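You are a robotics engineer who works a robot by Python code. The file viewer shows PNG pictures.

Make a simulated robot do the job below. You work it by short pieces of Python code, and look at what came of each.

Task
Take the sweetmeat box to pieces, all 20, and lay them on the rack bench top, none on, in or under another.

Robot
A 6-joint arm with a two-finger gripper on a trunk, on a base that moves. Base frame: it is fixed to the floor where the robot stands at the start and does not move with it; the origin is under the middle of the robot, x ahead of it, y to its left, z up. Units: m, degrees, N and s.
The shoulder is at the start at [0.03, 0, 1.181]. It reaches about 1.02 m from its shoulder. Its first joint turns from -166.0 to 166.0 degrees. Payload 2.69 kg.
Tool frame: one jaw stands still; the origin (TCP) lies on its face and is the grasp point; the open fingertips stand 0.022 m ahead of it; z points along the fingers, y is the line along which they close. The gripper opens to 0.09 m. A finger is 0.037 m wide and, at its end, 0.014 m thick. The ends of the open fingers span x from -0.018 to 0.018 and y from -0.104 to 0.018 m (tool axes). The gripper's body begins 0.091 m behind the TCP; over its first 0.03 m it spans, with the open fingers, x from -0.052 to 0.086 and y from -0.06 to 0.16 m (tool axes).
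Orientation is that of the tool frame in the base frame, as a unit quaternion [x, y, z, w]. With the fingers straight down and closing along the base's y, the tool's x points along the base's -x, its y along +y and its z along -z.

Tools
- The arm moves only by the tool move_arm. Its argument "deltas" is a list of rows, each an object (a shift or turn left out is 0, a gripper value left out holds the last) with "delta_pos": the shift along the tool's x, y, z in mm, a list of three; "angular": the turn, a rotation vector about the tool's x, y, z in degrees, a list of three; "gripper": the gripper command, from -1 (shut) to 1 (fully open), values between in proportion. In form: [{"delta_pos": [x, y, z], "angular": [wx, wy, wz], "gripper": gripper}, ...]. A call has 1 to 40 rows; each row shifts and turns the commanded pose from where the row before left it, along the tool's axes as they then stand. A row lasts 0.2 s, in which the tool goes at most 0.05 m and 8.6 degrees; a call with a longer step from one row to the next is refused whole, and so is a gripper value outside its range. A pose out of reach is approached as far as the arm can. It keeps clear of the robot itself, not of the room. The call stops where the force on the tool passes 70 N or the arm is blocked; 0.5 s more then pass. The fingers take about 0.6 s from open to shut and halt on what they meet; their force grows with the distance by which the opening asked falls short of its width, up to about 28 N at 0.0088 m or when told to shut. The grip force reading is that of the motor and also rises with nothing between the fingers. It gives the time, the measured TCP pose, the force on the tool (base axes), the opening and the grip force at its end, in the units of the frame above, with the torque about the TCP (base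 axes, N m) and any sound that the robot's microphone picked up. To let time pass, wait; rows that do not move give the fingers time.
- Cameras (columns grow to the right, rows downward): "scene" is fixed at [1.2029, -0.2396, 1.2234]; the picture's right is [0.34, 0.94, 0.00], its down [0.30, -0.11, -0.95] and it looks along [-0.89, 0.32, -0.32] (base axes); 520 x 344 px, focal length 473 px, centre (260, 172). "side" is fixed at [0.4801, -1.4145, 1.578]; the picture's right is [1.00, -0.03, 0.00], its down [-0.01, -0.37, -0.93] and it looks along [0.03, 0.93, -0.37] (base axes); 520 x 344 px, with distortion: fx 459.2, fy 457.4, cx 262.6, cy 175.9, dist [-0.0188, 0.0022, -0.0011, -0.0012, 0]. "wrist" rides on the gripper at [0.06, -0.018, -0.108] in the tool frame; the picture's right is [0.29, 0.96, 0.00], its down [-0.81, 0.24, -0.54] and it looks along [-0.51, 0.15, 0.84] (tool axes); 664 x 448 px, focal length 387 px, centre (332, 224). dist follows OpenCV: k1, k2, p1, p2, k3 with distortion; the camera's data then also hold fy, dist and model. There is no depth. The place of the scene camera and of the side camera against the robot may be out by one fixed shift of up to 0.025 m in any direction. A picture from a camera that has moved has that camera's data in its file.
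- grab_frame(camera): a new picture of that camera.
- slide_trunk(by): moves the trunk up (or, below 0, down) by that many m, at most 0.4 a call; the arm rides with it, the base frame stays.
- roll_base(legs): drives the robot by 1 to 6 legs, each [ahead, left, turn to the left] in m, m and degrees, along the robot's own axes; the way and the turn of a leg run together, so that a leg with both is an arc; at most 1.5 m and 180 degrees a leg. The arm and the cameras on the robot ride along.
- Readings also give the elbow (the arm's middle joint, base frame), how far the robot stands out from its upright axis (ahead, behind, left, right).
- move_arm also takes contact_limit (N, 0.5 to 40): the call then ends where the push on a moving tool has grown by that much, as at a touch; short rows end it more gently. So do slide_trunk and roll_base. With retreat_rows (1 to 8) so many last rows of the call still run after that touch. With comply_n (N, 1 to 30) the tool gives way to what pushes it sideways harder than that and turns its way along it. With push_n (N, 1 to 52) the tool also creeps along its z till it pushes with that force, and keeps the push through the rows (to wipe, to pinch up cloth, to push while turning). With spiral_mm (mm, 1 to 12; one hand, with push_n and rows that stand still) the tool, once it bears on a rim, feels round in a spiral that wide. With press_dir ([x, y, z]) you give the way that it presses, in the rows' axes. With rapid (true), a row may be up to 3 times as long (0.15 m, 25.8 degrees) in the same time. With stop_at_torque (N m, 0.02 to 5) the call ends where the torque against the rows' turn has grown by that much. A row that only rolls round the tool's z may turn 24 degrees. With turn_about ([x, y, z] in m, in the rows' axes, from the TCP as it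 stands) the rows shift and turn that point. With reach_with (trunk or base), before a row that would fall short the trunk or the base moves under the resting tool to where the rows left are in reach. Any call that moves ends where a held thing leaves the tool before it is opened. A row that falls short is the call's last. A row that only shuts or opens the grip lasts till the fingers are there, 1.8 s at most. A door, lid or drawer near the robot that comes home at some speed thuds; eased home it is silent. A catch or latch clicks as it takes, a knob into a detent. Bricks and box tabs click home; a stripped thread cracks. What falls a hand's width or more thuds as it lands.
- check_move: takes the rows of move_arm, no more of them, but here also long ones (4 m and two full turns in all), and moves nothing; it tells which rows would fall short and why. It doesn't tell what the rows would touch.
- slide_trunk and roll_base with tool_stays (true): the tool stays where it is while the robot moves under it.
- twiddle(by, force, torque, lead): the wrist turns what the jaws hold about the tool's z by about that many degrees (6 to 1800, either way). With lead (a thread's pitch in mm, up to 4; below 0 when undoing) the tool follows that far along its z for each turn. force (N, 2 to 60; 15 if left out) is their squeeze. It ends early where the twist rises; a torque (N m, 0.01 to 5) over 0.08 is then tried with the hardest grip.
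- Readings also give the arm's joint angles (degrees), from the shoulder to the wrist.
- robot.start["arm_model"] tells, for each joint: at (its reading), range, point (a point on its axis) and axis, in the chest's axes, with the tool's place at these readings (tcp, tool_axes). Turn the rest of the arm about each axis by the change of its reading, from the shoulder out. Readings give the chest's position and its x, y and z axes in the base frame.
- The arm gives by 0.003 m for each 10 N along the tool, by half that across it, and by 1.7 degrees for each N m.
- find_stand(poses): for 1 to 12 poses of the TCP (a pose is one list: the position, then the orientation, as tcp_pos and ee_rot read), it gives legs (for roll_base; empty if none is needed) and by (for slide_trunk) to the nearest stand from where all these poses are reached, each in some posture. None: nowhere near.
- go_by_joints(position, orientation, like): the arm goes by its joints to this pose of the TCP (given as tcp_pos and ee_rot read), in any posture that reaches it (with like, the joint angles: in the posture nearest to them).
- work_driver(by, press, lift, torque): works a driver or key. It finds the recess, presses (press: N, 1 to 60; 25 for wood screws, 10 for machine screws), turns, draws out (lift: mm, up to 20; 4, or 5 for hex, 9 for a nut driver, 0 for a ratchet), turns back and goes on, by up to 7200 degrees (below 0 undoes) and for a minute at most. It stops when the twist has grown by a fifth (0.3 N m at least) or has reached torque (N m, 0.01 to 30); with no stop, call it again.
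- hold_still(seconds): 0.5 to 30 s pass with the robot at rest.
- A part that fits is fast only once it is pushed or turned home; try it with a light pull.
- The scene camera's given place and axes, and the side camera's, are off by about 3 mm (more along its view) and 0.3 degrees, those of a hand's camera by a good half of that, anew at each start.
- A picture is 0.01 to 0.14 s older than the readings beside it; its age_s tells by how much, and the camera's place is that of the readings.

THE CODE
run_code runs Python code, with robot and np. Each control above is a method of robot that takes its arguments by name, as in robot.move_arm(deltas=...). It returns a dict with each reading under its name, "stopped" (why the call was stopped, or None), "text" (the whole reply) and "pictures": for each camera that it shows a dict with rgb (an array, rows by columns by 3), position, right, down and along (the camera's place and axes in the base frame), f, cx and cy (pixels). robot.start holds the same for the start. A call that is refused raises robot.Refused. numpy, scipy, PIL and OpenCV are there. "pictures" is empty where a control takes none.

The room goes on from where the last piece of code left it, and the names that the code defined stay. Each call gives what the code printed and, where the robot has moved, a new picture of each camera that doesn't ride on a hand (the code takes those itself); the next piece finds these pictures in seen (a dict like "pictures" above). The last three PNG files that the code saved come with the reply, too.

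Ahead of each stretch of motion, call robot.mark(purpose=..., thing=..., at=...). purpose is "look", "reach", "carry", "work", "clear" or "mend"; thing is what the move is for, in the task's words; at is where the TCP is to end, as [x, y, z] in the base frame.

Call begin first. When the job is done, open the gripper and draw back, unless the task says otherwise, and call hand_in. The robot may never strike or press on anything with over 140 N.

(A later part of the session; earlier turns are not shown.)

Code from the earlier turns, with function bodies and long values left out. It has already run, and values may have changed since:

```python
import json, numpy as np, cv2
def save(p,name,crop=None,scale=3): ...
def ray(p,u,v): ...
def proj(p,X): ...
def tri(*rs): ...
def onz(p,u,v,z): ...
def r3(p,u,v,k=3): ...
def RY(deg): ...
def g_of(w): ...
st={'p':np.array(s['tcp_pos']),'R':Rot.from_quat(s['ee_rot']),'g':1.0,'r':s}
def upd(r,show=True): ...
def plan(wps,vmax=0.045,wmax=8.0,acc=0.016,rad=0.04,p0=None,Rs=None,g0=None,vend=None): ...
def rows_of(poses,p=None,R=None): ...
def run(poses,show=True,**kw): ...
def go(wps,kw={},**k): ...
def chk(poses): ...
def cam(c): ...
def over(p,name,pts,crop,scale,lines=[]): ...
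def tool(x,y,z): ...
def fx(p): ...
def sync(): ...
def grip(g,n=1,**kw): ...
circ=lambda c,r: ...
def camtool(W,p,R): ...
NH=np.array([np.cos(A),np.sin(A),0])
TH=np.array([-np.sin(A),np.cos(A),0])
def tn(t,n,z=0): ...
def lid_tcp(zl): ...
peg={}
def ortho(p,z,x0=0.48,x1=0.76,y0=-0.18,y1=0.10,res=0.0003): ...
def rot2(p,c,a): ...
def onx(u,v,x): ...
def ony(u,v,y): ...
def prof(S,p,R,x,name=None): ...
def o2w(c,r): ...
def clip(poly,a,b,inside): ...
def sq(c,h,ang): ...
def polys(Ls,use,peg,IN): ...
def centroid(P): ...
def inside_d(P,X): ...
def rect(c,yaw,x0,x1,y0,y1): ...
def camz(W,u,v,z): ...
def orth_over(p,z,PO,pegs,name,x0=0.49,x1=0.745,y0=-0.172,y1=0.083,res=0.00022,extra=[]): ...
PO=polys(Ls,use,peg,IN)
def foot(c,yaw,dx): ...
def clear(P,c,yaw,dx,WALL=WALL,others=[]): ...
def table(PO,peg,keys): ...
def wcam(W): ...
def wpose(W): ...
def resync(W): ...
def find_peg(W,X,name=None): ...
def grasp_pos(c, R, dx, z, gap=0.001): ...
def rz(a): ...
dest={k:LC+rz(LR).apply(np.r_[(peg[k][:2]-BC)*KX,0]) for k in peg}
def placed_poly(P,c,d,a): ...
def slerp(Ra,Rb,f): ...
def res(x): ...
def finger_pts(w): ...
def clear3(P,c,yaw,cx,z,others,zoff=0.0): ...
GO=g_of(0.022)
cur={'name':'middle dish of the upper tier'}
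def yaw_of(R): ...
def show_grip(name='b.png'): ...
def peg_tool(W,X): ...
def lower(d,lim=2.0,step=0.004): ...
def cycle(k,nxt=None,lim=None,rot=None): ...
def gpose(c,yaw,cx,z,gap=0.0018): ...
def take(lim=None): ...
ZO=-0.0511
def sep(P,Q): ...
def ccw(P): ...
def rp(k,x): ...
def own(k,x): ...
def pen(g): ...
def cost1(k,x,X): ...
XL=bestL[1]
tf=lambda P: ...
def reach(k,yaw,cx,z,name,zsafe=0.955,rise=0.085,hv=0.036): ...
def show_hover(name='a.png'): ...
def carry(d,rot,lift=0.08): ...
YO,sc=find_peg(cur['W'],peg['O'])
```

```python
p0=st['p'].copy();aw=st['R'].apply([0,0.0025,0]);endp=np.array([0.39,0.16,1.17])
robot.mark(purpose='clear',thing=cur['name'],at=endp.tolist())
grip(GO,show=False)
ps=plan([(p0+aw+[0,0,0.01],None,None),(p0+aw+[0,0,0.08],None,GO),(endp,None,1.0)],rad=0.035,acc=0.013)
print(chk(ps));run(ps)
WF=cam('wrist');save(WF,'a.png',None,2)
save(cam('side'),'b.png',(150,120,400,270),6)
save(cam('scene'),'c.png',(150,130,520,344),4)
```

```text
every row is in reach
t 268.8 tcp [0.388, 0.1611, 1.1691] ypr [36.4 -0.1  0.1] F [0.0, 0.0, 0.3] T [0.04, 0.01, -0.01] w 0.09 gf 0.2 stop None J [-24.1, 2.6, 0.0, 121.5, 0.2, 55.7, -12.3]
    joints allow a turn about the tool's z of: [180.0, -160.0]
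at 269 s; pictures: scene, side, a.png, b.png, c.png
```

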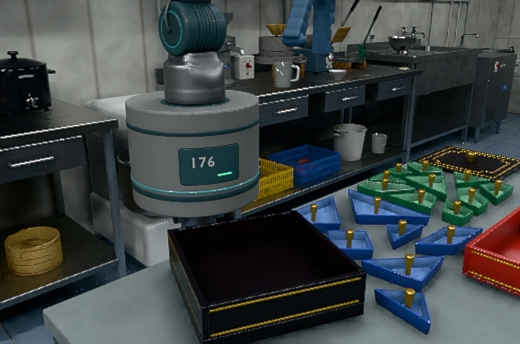

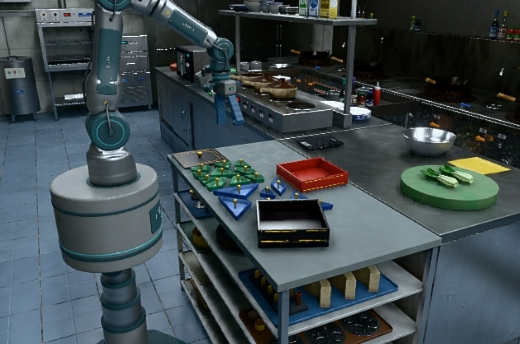

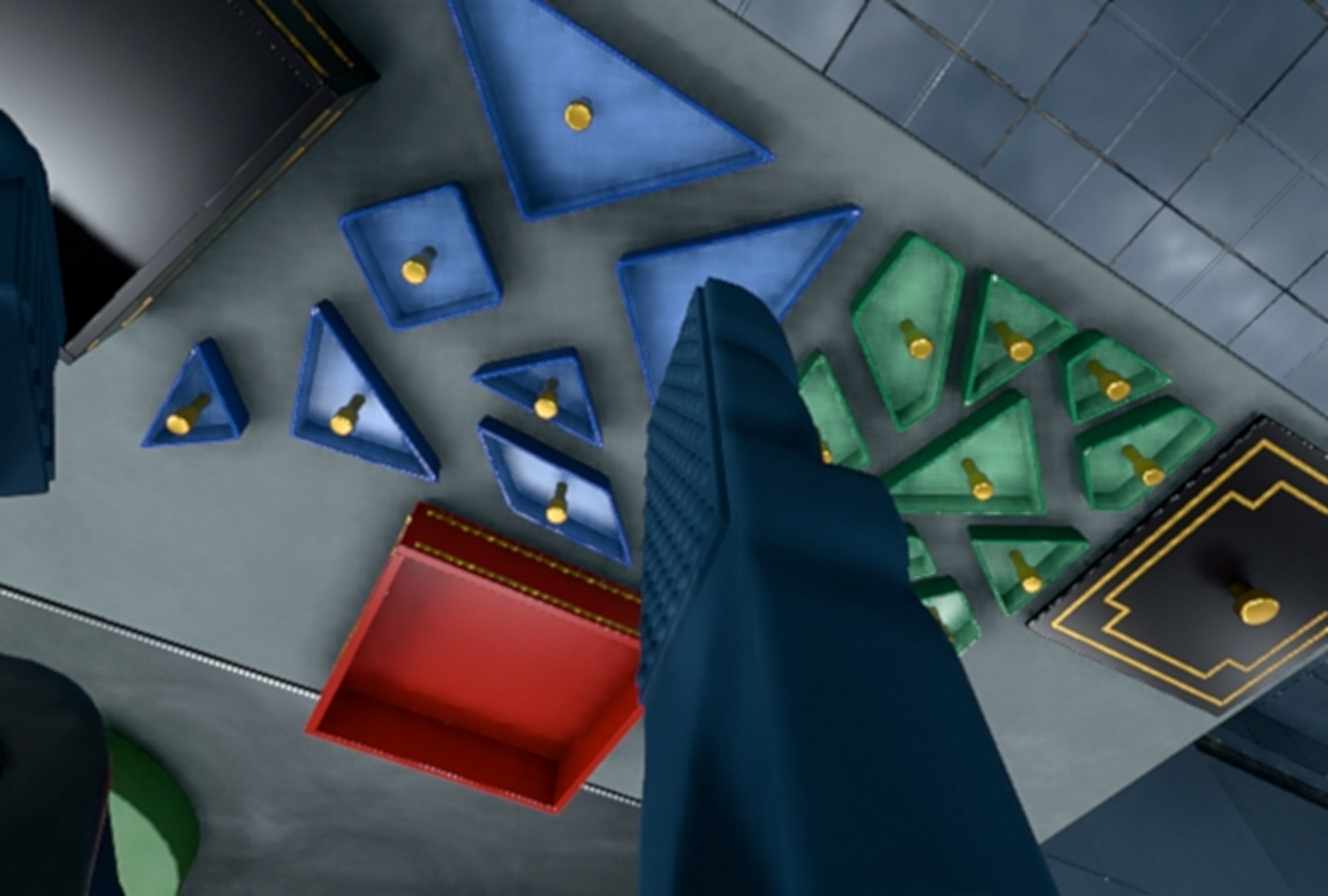

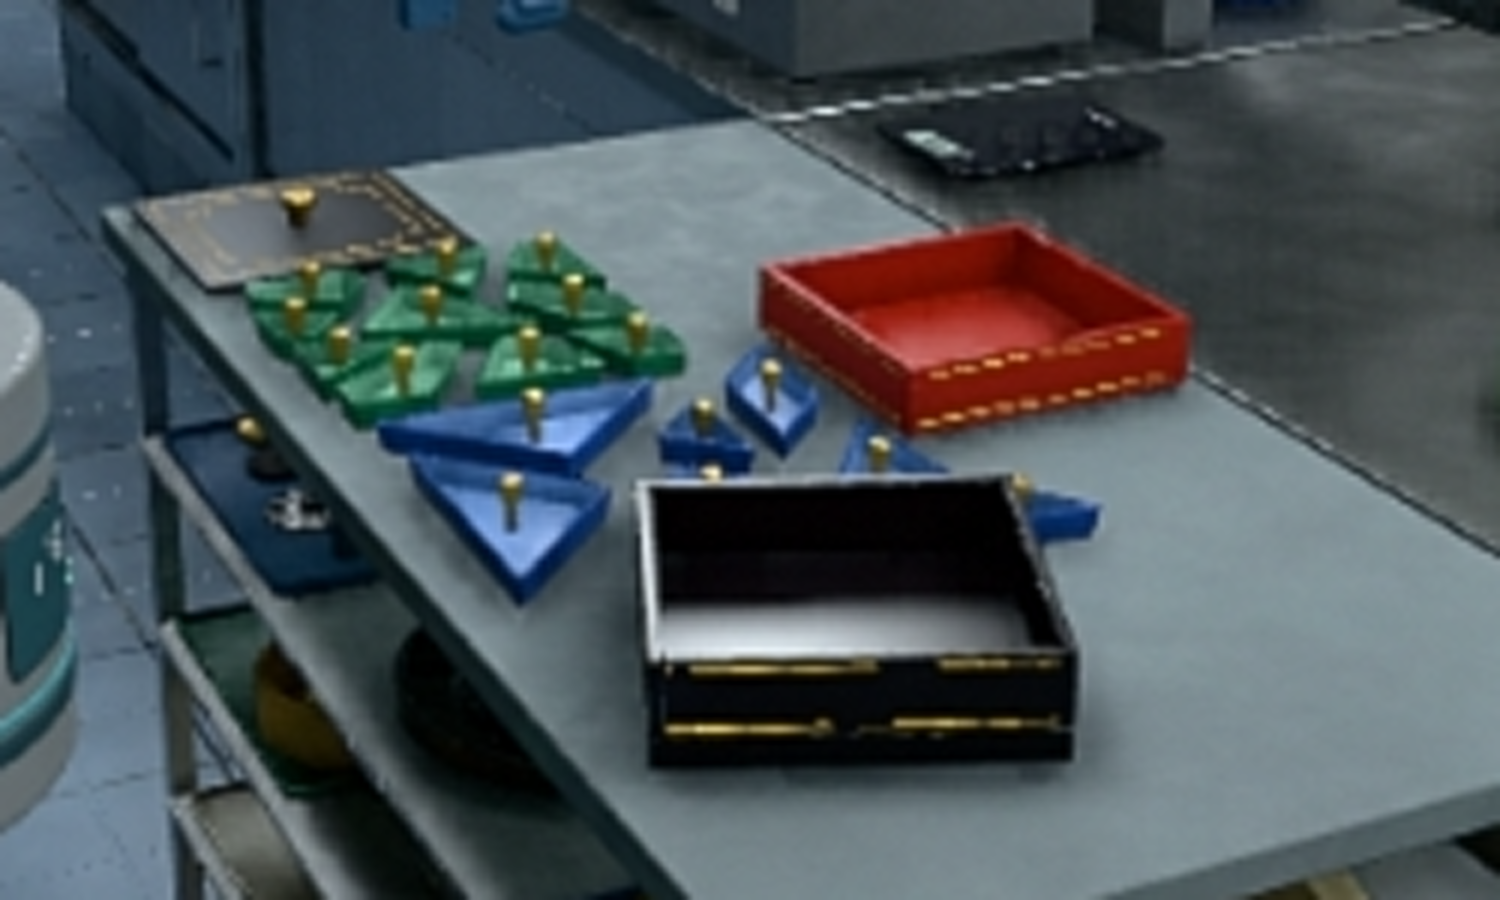

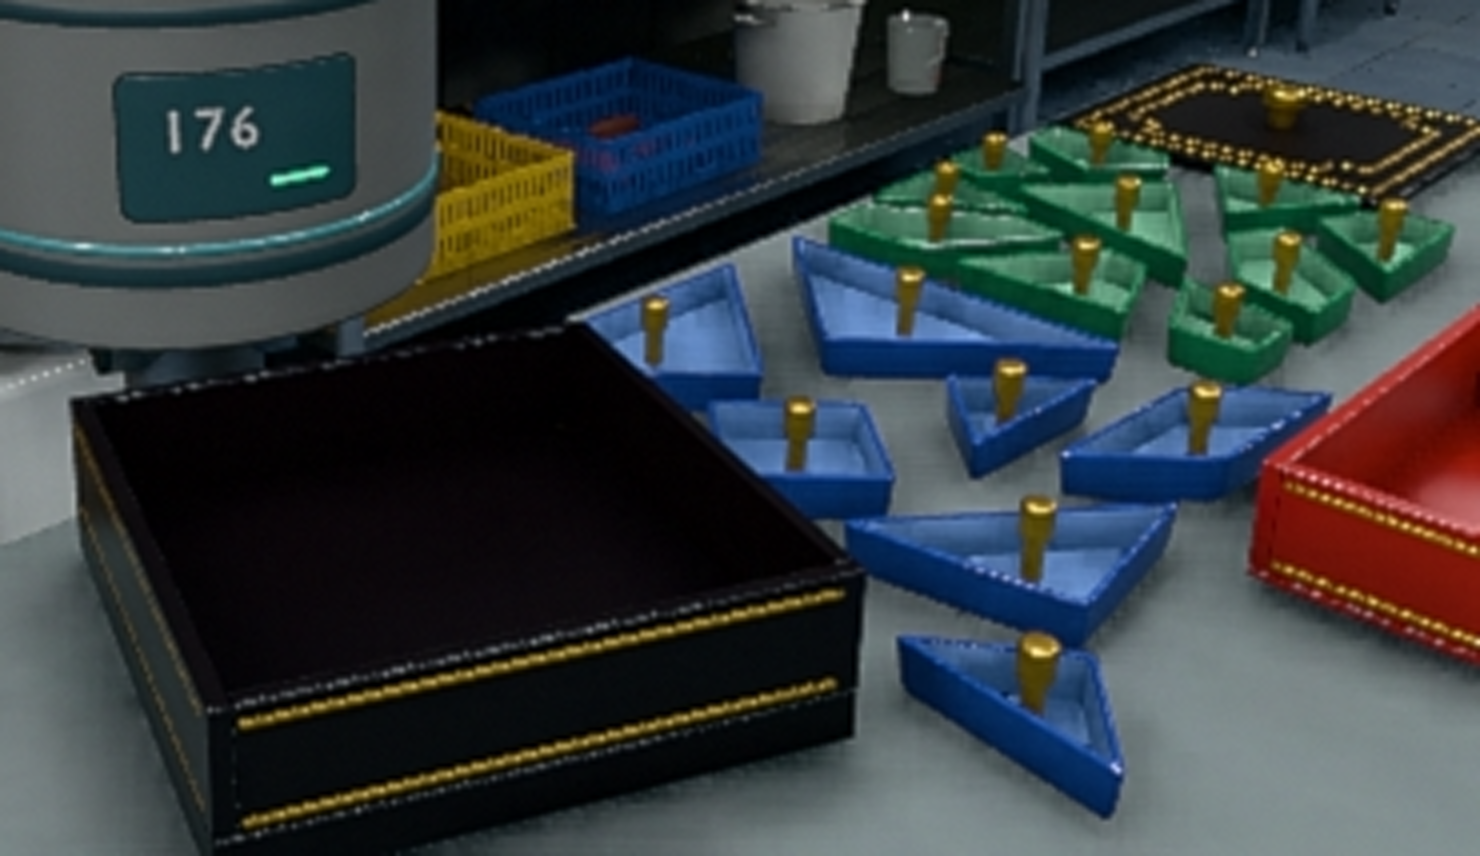

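```python
f=lambda u,v,z:(lambda X:(round(float(X@TH),3),round(float(X@NH),3)))(onz(WF,u/2,v/2,z))
print('red far rim',f(305,730,0.877),f(556,812,0.877),'bench back edge',f(20,593,0.8205),f(300,688,0.8205),f(620,796,0.8205))
print('lid corners',f(1260,415,0.833),f(1027,625,0.833),f(1220,714,0.833),'bench front',f(1000,195,0.8205),f(1300,395,0.8205),'bench left',f(1100,808,0.8205))
SF=fx(cam('scene'))
save(np.clip((SF['rgb'][190:344,150:390]/255.)**0.45*255,0,255).astype(np.uint8),'a.png',None,5)
over(SF,'b.png',[np.r_[dest[k][:2],0.8575] for k in dest],(290,130,520,344),5)
print(len(dest))
```

```text
red far rim (-0.025, 0.961) (0.197, 0.962) bench back edge (-0.267, 0.991) (-0.043, 0.991) (0.273, 0.992)
lid corners (0.436, 0.392) (0.44, 0.612) (0.664, 0.609) bench front (0.192, 0.37) (0.459, 0.369) bench left (0.699, 0.772)
17
at 269 s; pictures: a.png, b.png
```

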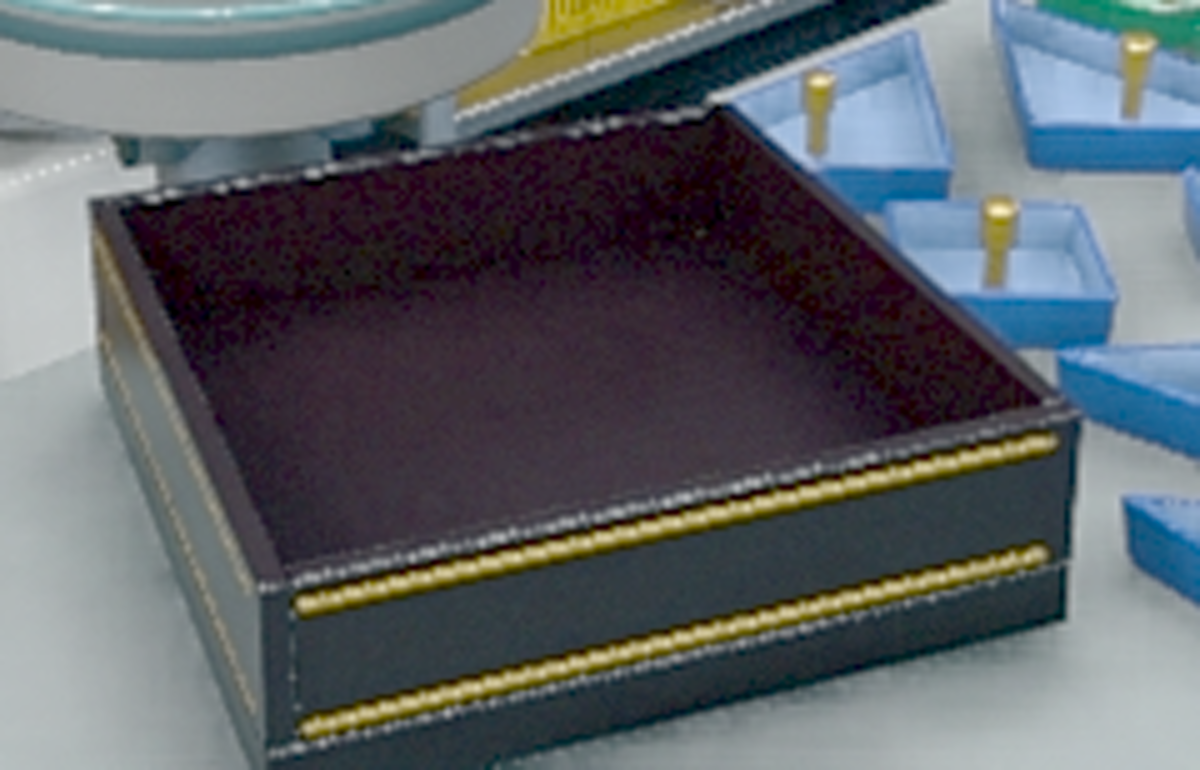

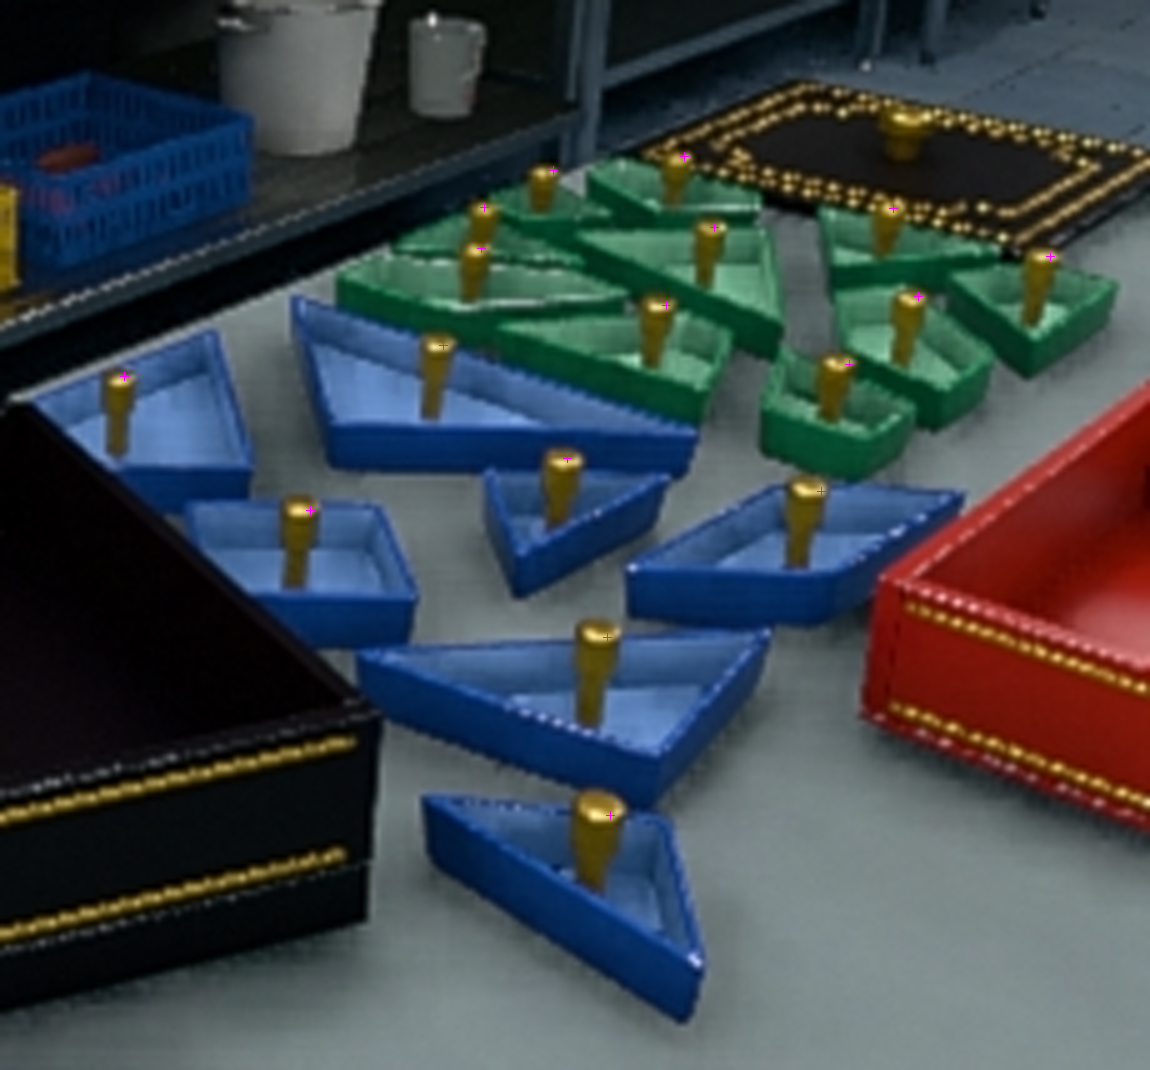

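Request:
hand_in()

```text
Handed in.
```

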